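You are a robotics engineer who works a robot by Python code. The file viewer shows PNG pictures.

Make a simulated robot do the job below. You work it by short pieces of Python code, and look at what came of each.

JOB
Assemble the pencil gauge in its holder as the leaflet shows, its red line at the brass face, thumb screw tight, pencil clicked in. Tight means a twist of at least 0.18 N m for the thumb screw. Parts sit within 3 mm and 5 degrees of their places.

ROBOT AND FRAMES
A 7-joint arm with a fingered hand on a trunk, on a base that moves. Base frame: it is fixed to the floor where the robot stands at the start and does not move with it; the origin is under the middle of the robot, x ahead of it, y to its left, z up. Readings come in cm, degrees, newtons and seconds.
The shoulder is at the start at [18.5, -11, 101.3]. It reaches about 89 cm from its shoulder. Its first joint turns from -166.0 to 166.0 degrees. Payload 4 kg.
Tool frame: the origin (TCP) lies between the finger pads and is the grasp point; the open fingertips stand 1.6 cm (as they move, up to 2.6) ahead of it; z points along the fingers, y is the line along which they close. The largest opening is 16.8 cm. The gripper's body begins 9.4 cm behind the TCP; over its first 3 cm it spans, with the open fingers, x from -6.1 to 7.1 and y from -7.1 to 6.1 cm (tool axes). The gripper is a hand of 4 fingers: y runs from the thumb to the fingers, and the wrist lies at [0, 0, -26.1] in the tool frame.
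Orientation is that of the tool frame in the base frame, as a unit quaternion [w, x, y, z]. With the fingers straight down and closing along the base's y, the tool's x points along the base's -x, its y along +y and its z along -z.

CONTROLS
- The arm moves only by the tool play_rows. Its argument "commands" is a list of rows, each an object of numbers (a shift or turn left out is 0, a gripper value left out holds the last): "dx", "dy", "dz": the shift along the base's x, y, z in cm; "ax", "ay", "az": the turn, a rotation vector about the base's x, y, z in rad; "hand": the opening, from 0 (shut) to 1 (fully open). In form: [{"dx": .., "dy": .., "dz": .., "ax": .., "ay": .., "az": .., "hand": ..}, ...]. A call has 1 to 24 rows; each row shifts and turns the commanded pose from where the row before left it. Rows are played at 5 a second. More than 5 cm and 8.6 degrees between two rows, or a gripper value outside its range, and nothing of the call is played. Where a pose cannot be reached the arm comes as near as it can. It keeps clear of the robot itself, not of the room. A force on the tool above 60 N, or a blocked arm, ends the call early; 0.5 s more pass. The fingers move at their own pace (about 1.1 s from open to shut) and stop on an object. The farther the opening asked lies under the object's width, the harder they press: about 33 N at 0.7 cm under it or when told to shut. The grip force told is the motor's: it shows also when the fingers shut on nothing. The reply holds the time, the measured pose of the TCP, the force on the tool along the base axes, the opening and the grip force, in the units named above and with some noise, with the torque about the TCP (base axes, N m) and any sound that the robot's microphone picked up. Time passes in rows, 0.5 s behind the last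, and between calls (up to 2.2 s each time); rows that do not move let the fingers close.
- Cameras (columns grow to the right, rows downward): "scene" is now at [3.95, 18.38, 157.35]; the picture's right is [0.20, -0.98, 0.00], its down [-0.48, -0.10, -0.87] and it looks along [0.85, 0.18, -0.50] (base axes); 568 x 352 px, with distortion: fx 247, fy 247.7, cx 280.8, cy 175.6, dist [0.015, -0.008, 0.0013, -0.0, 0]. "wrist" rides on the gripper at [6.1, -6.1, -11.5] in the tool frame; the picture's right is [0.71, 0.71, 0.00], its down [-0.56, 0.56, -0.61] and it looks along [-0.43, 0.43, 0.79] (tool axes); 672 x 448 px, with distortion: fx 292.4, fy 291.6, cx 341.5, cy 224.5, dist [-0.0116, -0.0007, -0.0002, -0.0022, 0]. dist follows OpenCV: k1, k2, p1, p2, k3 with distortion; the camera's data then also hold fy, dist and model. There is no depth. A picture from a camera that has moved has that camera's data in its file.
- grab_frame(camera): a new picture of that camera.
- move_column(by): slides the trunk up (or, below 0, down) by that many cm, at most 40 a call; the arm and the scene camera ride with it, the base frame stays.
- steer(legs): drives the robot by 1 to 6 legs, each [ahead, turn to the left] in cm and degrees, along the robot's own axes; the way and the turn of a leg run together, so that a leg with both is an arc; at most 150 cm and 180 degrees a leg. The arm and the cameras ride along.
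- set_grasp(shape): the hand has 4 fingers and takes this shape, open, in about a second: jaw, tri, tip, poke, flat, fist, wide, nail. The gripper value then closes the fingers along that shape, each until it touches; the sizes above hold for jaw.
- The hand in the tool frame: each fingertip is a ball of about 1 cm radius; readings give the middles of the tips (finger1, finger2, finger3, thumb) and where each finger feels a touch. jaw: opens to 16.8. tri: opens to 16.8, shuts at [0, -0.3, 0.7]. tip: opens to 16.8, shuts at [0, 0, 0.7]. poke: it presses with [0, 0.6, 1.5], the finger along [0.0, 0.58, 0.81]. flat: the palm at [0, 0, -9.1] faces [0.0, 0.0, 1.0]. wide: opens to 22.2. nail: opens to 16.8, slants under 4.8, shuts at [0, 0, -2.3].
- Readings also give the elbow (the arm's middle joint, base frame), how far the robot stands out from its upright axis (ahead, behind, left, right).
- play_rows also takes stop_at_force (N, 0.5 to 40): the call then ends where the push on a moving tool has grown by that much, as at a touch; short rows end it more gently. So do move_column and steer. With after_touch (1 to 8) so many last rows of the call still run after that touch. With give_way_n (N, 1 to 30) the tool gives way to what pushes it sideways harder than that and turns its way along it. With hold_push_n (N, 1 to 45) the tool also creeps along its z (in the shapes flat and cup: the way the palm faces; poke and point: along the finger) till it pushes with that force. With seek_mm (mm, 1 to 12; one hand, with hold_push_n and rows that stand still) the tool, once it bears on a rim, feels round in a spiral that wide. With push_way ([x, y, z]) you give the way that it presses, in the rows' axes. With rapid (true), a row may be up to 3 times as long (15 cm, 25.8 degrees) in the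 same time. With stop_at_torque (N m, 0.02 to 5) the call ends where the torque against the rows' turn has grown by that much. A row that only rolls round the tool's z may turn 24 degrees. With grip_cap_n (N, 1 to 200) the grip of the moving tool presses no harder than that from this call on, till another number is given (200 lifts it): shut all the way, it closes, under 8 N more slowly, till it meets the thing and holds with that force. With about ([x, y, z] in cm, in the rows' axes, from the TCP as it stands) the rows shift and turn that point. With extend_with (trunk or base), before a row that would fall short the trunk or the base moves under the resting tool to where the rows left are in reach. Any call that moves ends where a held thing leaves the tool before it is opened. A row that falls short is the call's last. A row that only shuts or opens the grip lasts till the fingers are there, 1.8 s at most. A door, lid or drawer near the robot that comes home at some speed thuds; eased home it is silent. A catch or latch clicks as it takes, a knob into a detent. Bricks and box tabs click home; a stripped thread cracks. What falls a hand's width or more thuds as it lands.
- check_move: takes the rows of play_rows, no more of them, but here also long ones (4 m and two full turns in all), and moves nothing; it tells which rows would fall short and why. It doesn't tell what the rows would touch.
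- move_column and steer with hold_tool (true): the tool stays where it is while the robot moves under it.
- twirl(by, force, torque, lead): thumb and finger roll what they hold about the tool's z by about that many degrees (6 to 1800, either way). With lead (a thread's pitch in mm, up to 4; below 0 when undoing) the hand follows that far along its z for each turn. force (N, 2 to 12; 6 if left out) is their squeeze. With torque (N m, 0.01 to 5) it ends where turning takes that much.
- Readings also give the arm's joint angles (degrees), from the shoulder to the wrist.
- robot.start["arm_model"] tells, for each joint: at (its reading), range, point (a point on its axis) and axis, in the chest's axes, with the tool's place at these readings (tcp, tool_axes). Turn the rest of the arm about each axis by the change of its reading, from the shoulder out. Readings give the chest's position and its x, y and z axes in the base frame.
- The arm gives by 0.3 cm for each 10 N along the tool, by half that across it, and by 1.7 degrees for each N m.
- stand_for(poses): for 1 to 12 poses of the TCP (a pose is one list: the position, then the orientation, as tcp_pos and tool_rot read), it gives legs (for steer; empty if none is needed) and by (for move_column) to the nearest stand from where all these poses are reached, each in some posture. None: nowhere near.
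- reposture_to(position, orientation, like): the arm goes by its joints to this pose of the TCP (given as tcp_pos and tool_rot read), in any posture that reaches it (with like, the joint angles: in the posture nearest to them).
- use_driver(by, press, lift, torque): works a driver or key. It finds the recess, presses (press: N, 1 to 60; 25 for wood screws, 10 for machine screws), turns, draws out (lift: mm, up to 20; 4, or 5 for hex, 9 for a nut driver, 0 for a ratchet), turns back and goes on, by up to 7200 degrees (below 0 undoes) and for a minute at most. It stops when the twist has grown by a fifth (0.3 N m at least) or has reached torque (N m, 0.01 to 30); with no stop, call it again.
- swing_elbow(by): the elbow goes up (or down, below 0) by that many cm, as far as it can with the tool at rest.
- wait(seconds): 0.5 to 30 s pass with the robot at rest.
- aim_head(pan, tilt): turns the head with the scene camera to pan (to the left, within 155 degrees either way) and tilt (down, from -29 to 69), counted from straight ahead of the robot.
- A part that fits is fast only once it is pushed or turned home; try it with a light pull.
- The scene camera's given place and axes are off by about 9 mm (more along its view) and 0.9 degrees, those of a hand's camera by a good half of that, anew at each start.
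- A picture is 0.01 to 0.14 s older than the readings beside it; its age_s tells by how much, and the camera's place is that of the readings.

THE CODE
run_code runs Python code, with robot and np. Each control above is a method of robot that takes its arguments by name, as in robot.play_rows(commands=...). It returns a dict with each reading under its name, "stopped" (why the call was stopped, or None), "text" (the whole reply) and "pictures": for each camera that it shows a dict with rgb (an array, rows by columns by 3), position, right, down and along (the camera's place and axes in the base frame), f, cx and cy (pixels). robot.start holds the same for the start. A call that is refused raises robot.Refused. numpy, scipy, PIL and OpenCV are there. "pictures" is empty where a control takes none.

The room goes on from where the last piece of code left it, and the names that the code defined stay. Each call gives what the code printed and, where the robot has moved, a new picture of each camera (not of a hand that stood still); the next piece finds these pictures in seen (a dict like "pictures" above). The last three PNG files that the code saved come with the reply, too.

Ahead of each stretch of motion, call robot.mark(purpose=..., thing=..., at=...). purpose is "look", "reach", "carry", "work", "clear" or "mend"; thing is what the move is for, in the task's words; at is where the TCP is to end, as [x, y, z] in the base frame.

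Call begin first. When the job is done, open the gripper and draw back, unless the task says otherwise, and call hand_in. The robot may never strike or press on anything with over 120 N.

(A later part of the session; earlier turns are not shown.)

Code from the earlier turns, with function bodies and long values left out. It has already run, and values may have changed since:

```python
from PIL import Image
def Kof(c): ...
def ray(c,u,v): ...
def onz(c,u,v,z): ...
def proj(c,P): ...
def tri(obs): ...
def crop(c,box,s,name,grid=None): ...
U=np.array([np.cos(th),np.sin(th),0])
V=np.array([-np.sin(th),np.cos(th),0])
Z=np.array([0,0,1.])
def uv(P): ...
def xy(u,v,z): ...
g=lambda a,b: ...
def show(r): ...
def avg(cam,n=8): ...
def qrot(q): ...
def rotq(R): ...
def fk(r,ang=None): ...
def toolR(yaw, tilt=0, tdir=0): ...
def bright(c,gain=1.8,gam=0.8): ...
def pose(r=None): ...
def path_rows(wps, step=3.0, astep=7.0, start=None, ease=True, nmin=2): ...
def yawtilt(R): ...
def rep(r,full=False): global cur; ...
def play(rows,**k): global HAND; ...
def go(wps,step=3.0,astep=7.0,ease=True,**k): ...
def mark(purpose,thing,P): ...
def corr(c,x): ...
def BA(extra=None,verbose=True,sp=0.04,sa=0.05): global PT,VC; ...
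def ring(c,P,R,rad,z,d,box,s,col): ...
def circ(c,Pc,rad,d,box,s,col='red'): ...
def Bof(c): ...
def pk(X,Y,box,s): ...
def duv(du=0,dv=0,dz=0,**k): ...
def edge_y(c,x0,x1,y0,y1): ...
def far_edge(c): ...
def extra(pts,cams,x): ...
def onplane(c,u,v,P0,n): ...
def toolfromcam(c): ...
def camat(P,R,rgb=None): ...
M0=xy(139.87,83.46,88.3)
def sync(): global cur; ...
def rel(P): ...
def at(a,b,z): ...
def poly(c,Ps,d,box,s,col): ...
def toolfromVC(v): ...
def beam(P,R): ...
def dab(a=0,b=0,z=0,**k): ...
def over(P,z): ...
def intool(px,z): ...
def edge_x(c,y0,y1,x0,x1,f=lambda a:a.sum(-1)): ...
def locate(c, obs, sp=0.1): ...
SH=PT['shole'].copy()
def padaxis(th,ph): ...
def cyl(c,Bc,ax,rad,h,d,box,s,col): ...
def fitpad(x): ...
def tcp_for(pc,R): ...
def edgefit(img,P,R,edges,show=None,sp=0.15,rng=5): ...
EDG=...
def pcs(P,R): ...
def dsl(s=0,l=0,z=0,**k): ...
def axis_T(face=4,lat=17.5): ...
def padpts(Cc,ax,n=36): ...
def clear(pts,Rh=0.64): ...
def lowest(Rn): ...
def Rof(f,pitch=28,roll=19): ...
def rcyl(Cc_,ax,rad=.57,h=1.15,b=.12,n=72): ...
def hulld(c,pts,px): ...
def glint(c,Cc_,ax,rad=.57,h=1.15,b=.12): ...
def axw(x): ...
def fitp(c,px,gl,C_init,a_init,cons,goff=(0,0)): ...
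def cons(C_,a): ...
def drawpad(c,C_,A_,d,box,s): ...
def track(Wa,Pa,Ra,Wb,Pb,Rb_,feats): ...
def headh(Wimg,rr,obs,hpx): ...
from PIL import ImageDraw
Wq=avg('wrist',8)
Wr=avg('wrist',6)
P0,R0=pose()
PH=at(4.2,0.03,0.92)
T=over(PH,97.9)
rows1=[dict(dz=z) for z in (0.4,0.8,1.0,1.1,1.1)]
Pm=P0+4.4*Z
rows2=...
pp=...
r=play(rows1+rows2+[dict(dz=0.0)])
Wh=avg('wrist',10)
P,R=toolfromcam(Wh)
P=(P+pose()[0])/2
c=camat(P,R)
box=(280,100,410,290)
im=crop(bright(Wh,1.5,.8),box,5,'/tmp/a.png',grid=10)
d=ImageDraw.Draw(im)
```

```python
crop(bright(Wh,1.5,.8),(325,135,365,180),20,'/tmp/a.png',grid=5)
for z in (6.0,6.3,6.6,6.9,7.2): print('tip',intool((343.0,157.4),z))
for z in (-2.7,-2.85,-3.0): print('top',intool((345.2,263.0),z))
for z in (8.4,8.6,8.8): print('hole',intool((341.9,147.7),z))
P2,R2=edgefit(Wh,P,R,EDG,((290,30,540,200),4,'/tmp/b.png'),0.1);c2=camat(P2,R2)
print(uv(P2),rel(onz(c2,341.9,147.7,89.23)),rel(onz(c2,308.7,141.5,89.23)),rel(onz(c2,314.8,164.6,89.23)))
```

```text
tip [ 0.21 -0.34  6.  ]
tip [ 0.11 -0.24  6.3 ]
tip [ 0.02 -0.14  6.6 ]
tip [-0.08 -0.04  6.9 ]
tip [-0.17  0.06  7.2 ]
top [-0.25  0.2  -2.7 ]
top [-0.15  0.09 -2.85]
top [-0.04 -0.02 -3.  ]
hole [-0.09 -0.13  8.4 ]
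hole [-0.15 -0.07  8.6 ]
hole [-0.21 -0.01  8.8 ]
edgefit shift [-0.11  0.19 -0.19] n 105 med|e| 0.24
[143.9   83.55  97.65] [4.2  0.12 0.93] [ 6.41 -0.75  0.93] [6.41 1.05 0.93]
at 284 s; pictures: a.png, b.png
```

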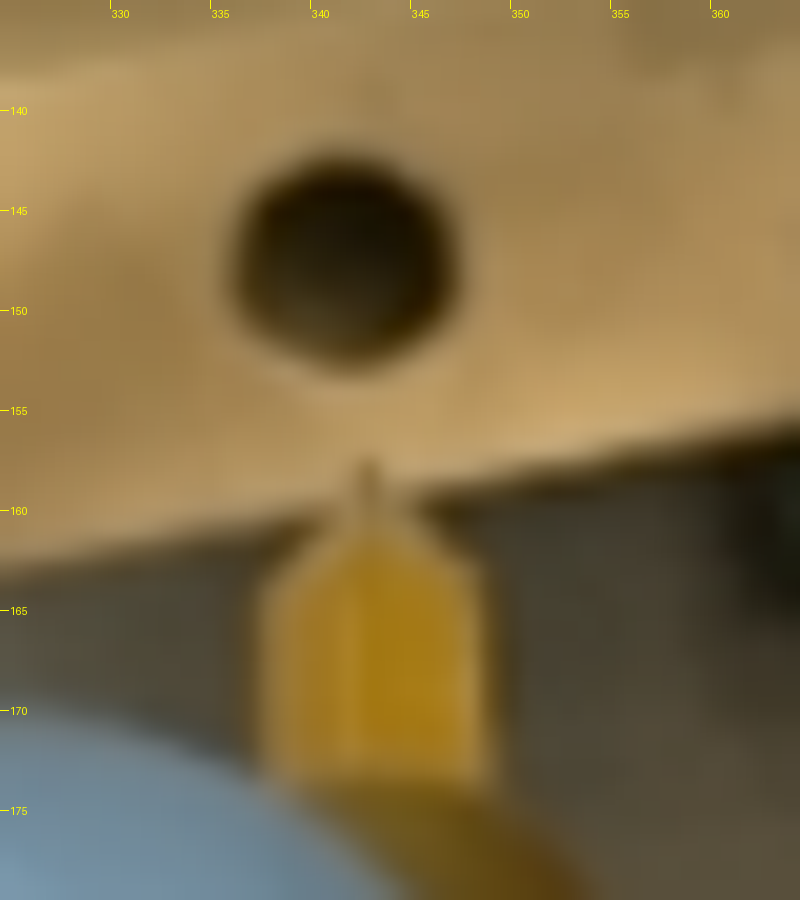

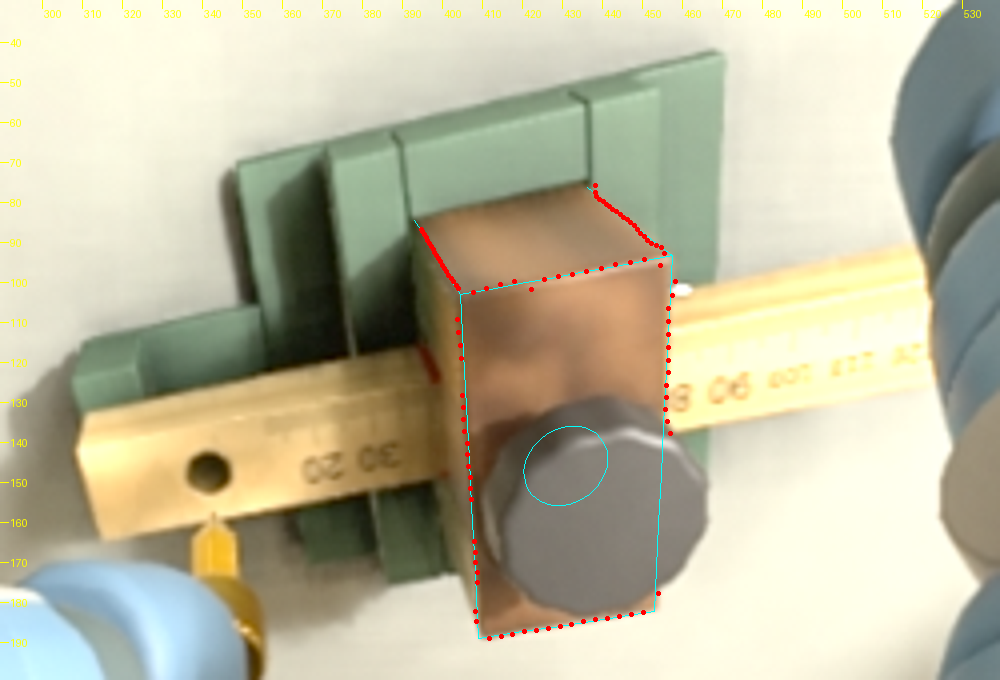

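```python
P0,R0=pose()
dd=R0@np.array([-0.07,-0.03,0])
mark('work','pencil',over(P0+dd,92.7))
rows=[dict(dx=float(dd[0]),dy=float(dd[1]),dz=-0.4)]+[dict(dz=-0.4)]*11+[dict(dz=-0.2)]*3
r=play(rows,stop_at_force=4)
Wi=avg('wrist',8)
P,R=toolfromcam(Wi);P=(P+pose()[0])/2;c=camat(P,R);print(uv(P))
box=(280,120,410,290);im=crop(bright(Wi,1.8,.8),box,6,'/tmp/a.png',grid=10);d=ImageDraw.Draw(im)
ring(c,PH,np.eye(3),.68,0,d,box,6,'red');im.save('/tmp/a.png')
```

```text
t 287.2 tcp [144.12  83.36  92.89] yaw,lean u,v [120.93   0.1    0.05] F [0.54 0.28 1.5 ] M [-0.03 -0.02  0.02] w 0.52 gf 13.7 stopped stopped in row 15: the force on the tool changed by as much as was asked; the commanded pose now lies on the row's line, as far along as the tool got
    fingertips: [[9.72, -0.01, 0.51], [0.04, 0.94, 0.63], [-9.81, 0.0, 0.52], [-0.03, -1.12, 0.56]]
    touch: [-, [-0.11, 0.34, 0.53], -, [0.0, -0.42, 0.55]]
    joint angles: [29.8, -76.6, -9.2, 141.4, 0.4, 47.7, 11.7]
    joints allow a turn about the tool's z of: [160.0, -180.0]
    heard: snap
    stops so far: 1
    stopped in row 15: the force on the tool changed by as much as was asked; the commanded pose now lies on the row's line, as far along as the tool got
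    elbow [160.19  66.15 135.93] chest [150.02  46.41 109.14]
[144.11  83.33  92.95]
at 287 s; pictures: scene, wrist, a.png
```

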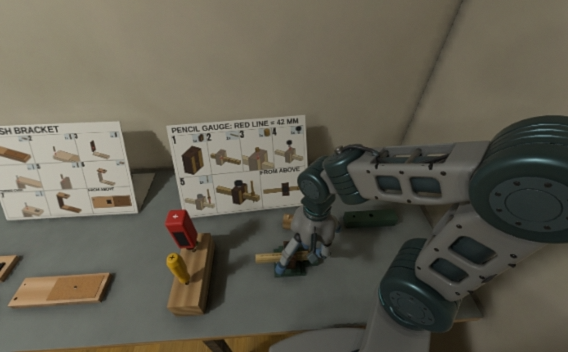

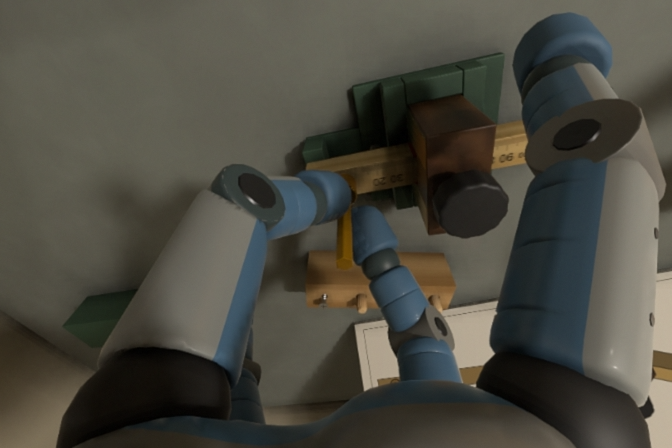

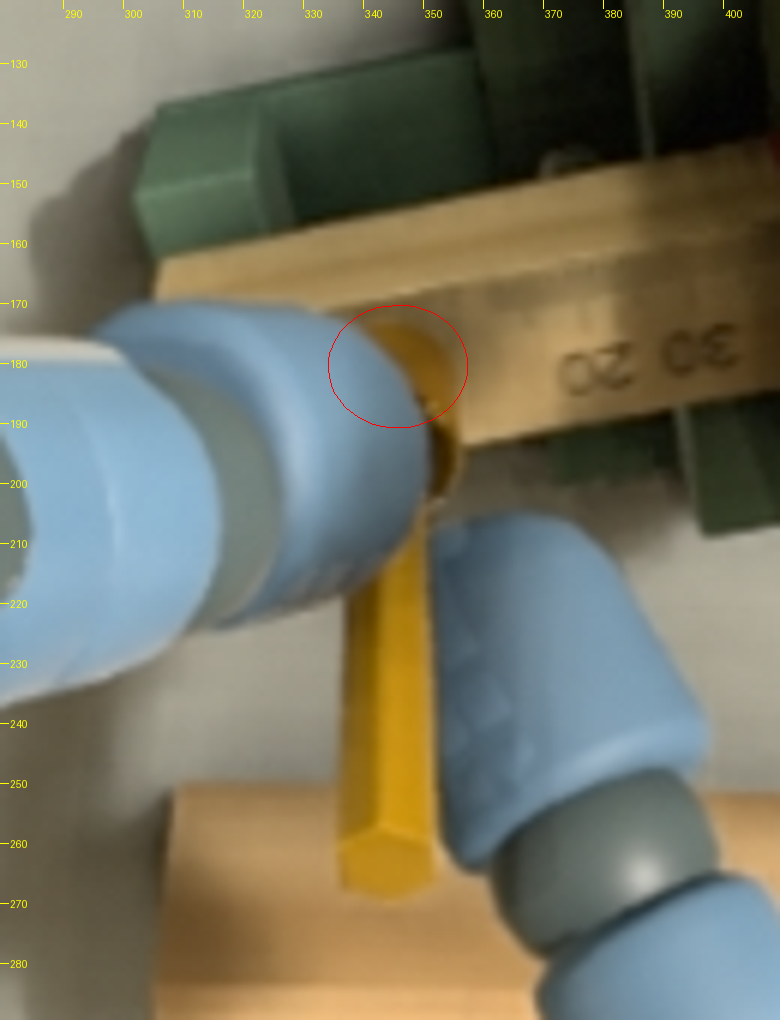

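```python
r=play([dict(dz=-0.08)]*5+[dict(dz=0.0)]*2,stop_at_force=6)
```

```text
t 288.7 tcp [144.12  83.36  92.87] yaw,lean u,v [120.93   0.1    0.05] F [-0.63  0.32  3.2 ] M [-0.01 -0.03  0.01] w 0.53 gf 13.6 stopped stopped in row 5: the force on the tool changed by as much as was asked; the commanded pose now lies on the row's line, as far along as the tool got
    fingertips: [[9.72, -0.01, 0.51], [0.04, 0.94, 0.63], [-9.81, 0.0, 0.52], [-0.03, -1.12, 0.56]]
    touch: [-, [-0.08, 0.32, 0.6], -, [0.0, -0.4, 0.62]]
    joint angles: [29.7, -76.6, -9.2, 141.4, 0.4, 47.7, 11.7]
    joints allow a turn about the tool's z of: [160.0, -180.0]
    stops so far: 1
    stopped in row 5: the force on the tool changed by as much as was asked; the commanded pose now lies on the row's line, as far along as the tool got
    elbow [160.02  65.89 135.42] chest [150.02  46.41 109.14]
at 289 s; pictures: scene, wrist
```

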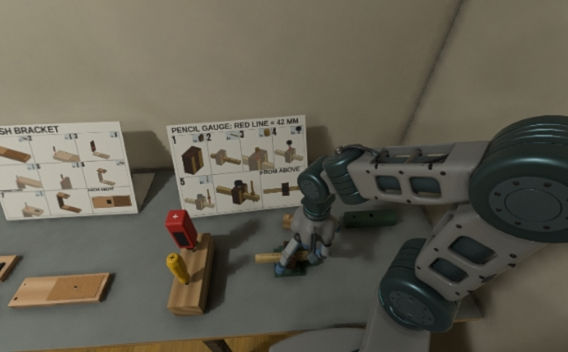

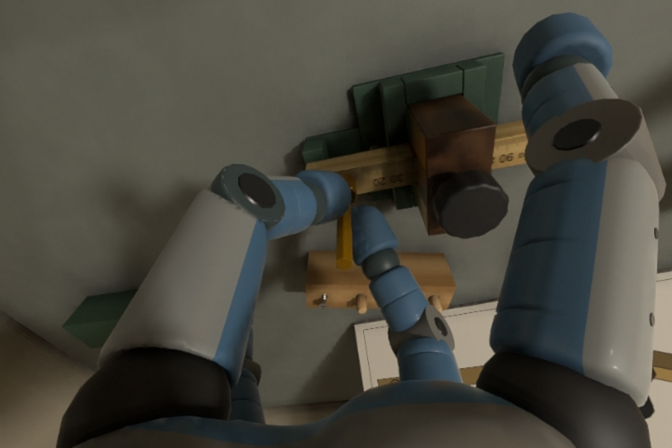

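```python
W0=avg('wrist',6)
r=play([dict(dz=0.06)]*4+[dict(dz=0.0)]*3)
W1=avg('wrist',6)
box=(280,120,420,290)
a=crop(bright(W0,1.8,.8),box,4.5,'/tmp/a.png',grid=10);b=crop(bright(W1,1.8,.8),box,4.5,'/tmp/a.png',grid=10)
im=Image.new('RGB',(a.width*2,a.height));im.paste(a,(0,0));im.paste(b,(a.width,0));im.save('/tmp/a.png')
```

```text
t 290.1 tcp [144.04  83.35  93.07] yaw,lean u,v [120.93   0.06   0.15] F [-1.11 -0.47 -0.6 ] M [0.02 0.02 0.02] w 0.53 gf 13.9 stopped None
    mean force: [-0.3, -0.02, -0.57]
    fingertips: [[9.72, -0.01, 0.51], [-0.03, 0.89, 0.54], [-9.63, -0.04, 0.5], [-0.02, -1.05, 0.46]]
    touch: [-, [-0.09, 0.26, 0.59], -, [0.01, -0.4, 0.46]]
    joint angles: [29.7, -76.5, -9.3, 141.1, 0.4, 48.1, 11.7]
    joints allow a turn about the tool's z of: [160.0, -180.0]
    stops so far: 1
    elbow [160.34  65.99 135.5 ] chest [150.02  46.41 109.15]
at 290 s; pictures: scene, wrist, a.png
```

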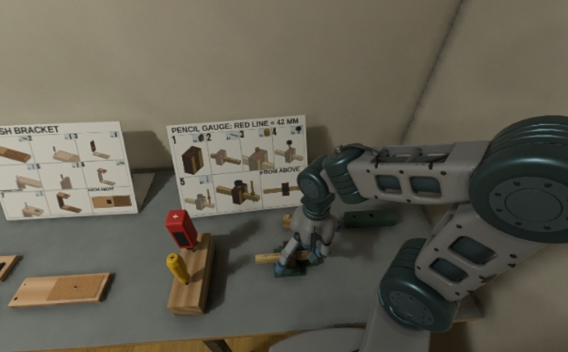

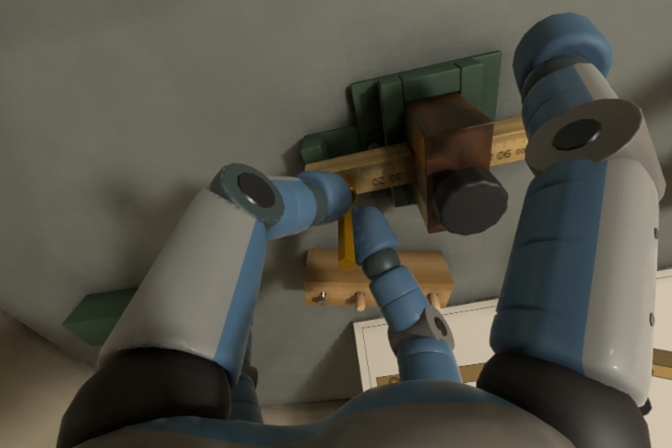

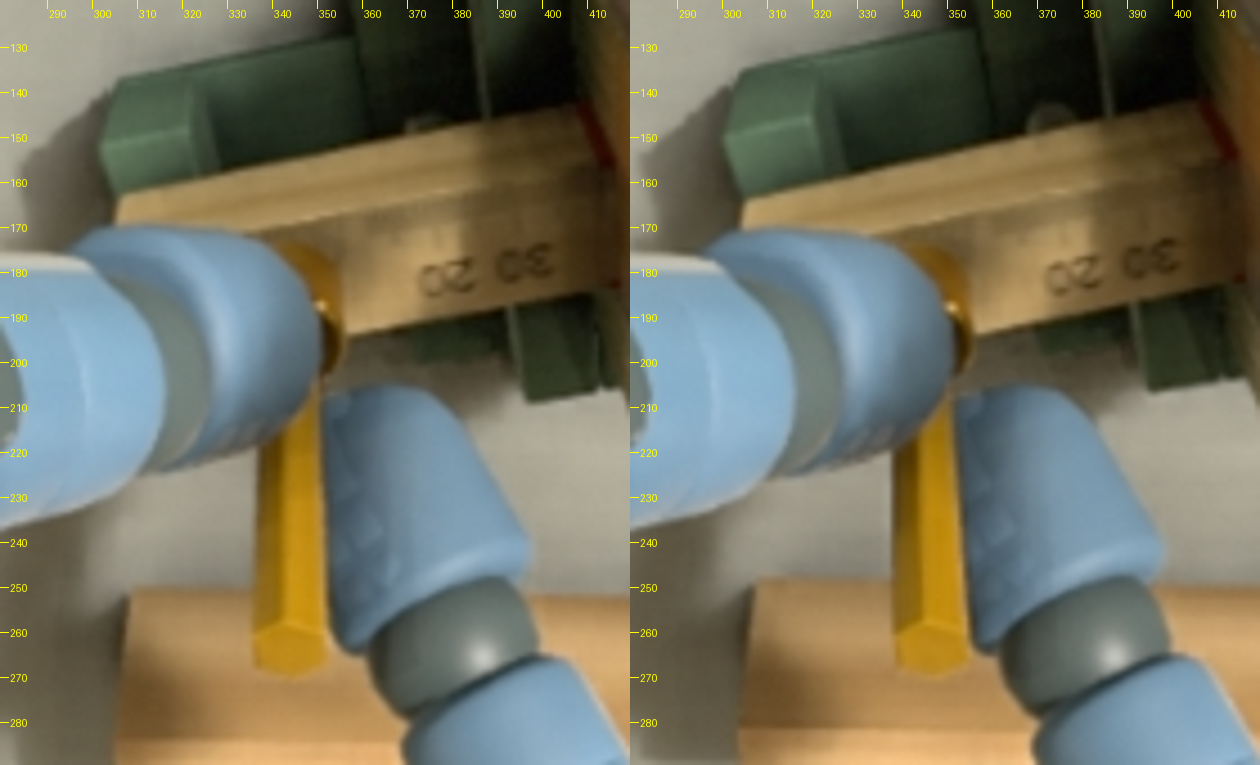

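```python
mark('work','pencil',pose()[0]-0.2*Z)
r=play([dict(dz=-0.09)]*3+[dict(dz=0.0)]*2)
P0,R0=pose()
Tend=over(P0,106)-5*V+3*U
mark('clear','pencil',Tend)
r=play([dict(hand=0.22)])
r=go([(over(P0,99.5),None,0.25),(Tend,None,0.4)],step=2.0)
Wf=avg('wrist',10);Sf=avg('scene',10)
crop(bright(Wf,1.5,.8),(280,60,500,260),4.5,'/tmp/a.png',grid=20)
crop(bright(Sf,1.8,.8),(245,220,335,290),10,'/tmp/s.png',grid=10)
```

```text
t 291.2 tcp [144.08  83.46  92.97] yaw,lean u,v [120.93   0.06   0.15] F [0.03 0.22 1.3 ] M [0.02 0.01 0.02] w 0.52 gf 14.4 stopped None
    mean force: [0.38, -0.55, 1.64]
    fingertips: [[9.72, -0.01, 0.51], [-0.03, 0.89, 0.54], [-9.63, -0.04, 0.5], [-0.02, -1.05, 0.46]]
    touch: [-, [-0.12, 0.3, 0.52], -, [0.01, -0.45, 0.43]]
    joint angles: [29.7, -76.5, -9.1, 141.4, 0.4, 47.6, 11.6]
    joints allow a turn about the tool's z of: [160.0, -180.0]
    stops so far: 1
    elbow [160.12  66.09 135.66] chest [150.03  46.4  109.15]
t 292.7 tcp [144.06  83.46  92.92] yaw,lean u,v [120.93   0.1    0.05] F [ 0.03 -0.09  0.  ] M [ 0.    0.02 -0.02] w 3.67 gf 0.1 stopped None
    mean force: [0.3, -0.08, 0.69]
    fingertips: [[12.31, 0.04, -1.27], [-0.01, 2.76, 0.54], [-12.31, -0.06, -1.17], [-0.01, -2.78, 0.65]]
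    joint angles: [29.6, -76.4, -9.0, 141.4, 0.4, 47.6, 11.7]
    joints allow a turn about the tool's z of: [160.0, -180.0]
    stops so far: 1
    elbow [160.06  65.98 135.61] chest [150.02  46.41 109.15]
t 295.1 tcp [147.34  78.21 105.89] yaw,lean u,v [120.82   0.07   0.41] F [ 0.54 -0.03 -0.2 ] M [-0.01 -0.01 -0.02] w 6.65 gf 0.1 stopped None
    fingertips: [[12.33, -0.11, -1.35], [0.0, 4.31, 0.66], [-12.37, -0.04, -1.26], [0.02, -4.26, 0.7]]
    joint angles: [38.3, -90.2, -28.2, 129.3, 1.5, 78.7, 15.6]
    joints allow a turn about the tool's z of: [150.0, -180.0]
    stops so far: 1
    elbow [168.81  58.75 133.93] chest [150.04  46.41 109.21]
at 295 s; pictures: scene, wrist, a.png, s.png
```

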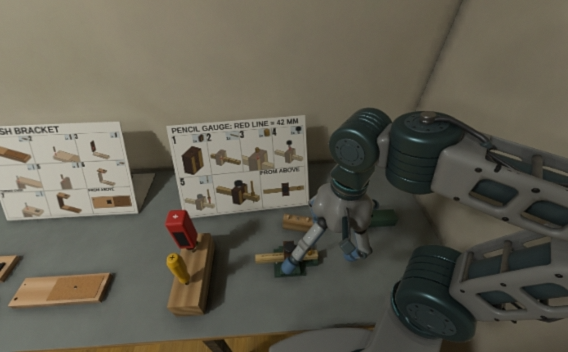

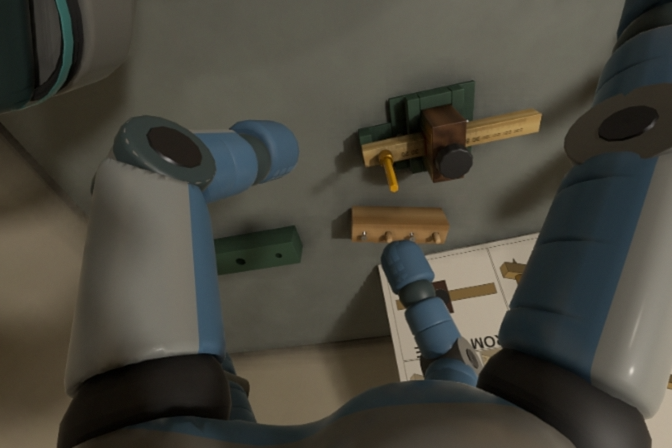

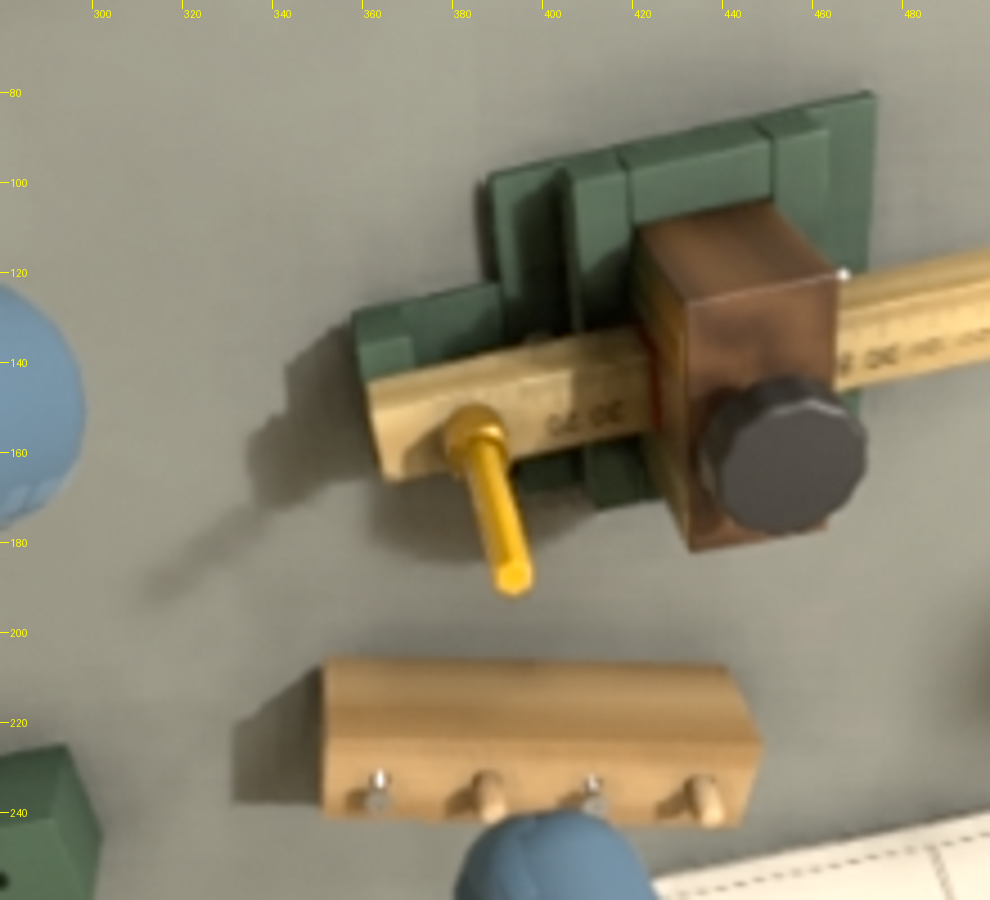

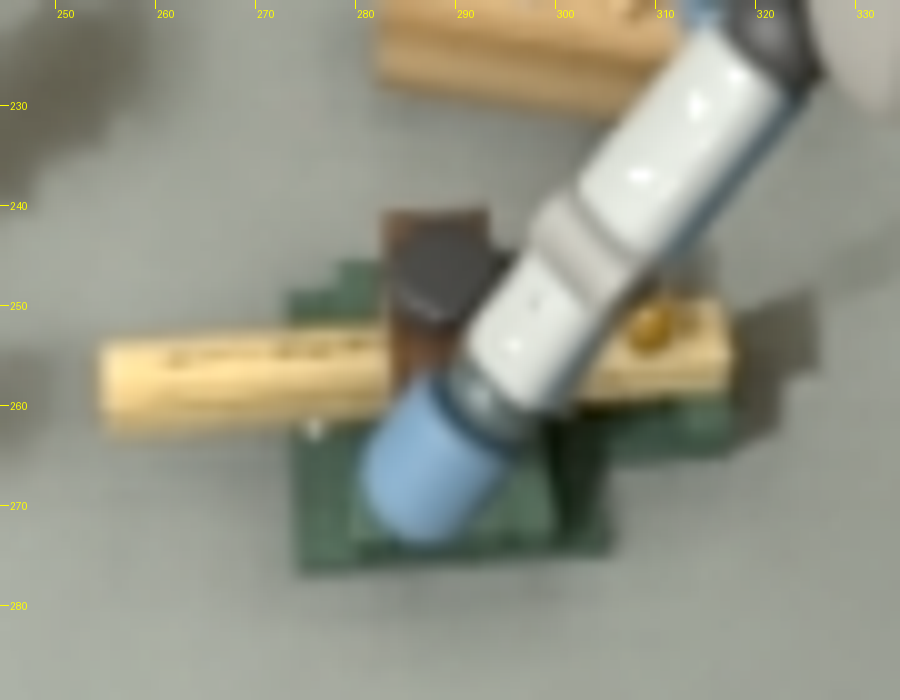

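```python
P,R=toolfromcam(Wf);P=(P+pose()[0])/2
P2,R2=edgefit(Wf,P,R,EDG,None,0.1);c2=camat(P2,R2)
box=(350,95,550,205);s=6
im=crop(bright(Wf,1.9,.75),box,s,'/tmp/a.png',grid=10);im.save('/tmp/b.png');d=ImageDraw.Draw(im)
for a_,b_ in EDG: poly(c2,np.linspace(a_,b_,8),d,box,s,'cyan')
for z in (0,1.4): ring(c2,at(4.2,0.1,0.93+z),np.eye(3),.66,0,d,box,s,'red')
ring(c2,at(4.2,0.1,0.93+6.55),np.eye(3),.36,0,d,box,s,'red')
ring(c2,SH+2.03*Z,np.eye(3),1.45,0,d,box,s,'red')
poly(c2,[at(6.4,-.9,.93),at(6.4,.9,.93),at(-10.8,.9,.93),at(-10.8,-.9,.93),at(6.4,-.9,.93)],d,box,s,'lime')
im.save('/tmp/a.png')
print('pencil top',rel(onz(c2,393.6,187.0,M0[2]+7.48)),'collar top',rel(onz(c2,385.7,159.3,M0[2]+2.33)))
```

```text
edgefit shift [-0.05  0.11 -0.02] n 108 med|e| 0.27
pencil top [4.25 0.01 7.48] collar top [ 4.28 -0.08  2.33]
at 295 s; pictures: b.png, a.png
```

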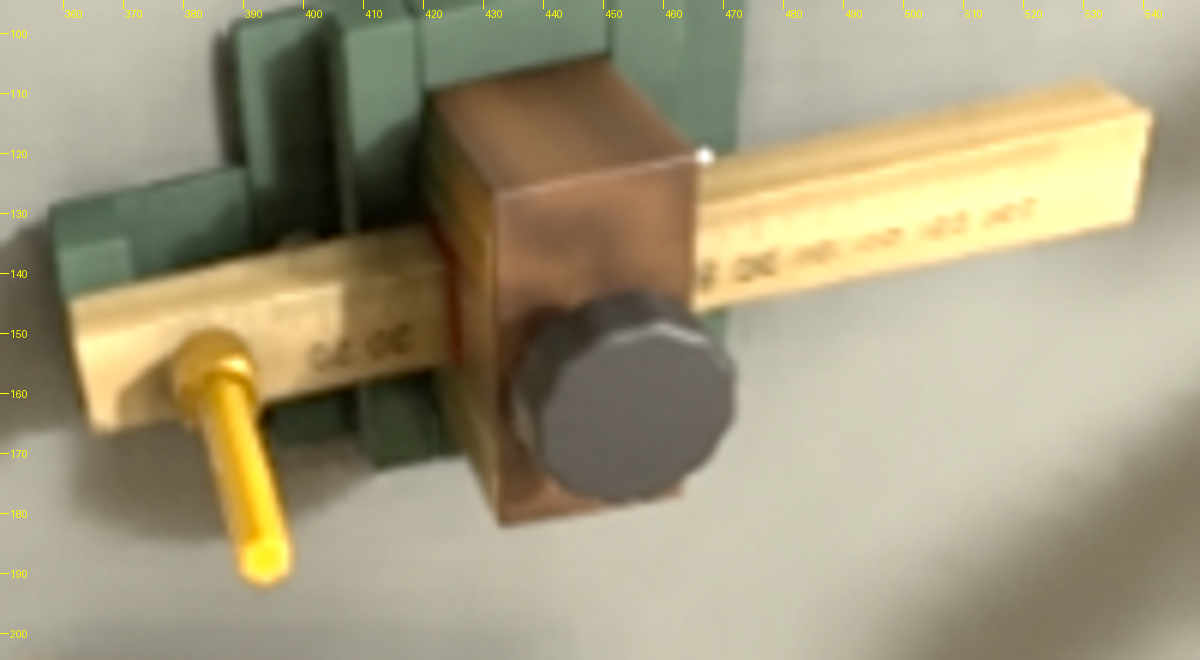

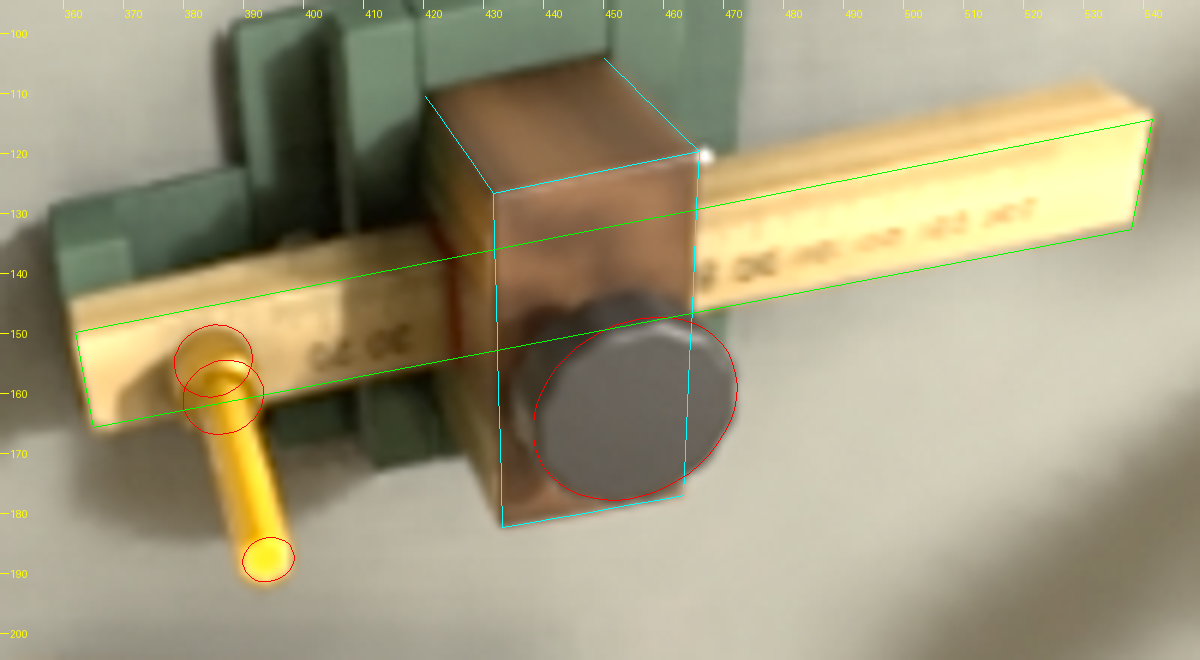

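Request:
hand_in()

```text
Handed in.
```

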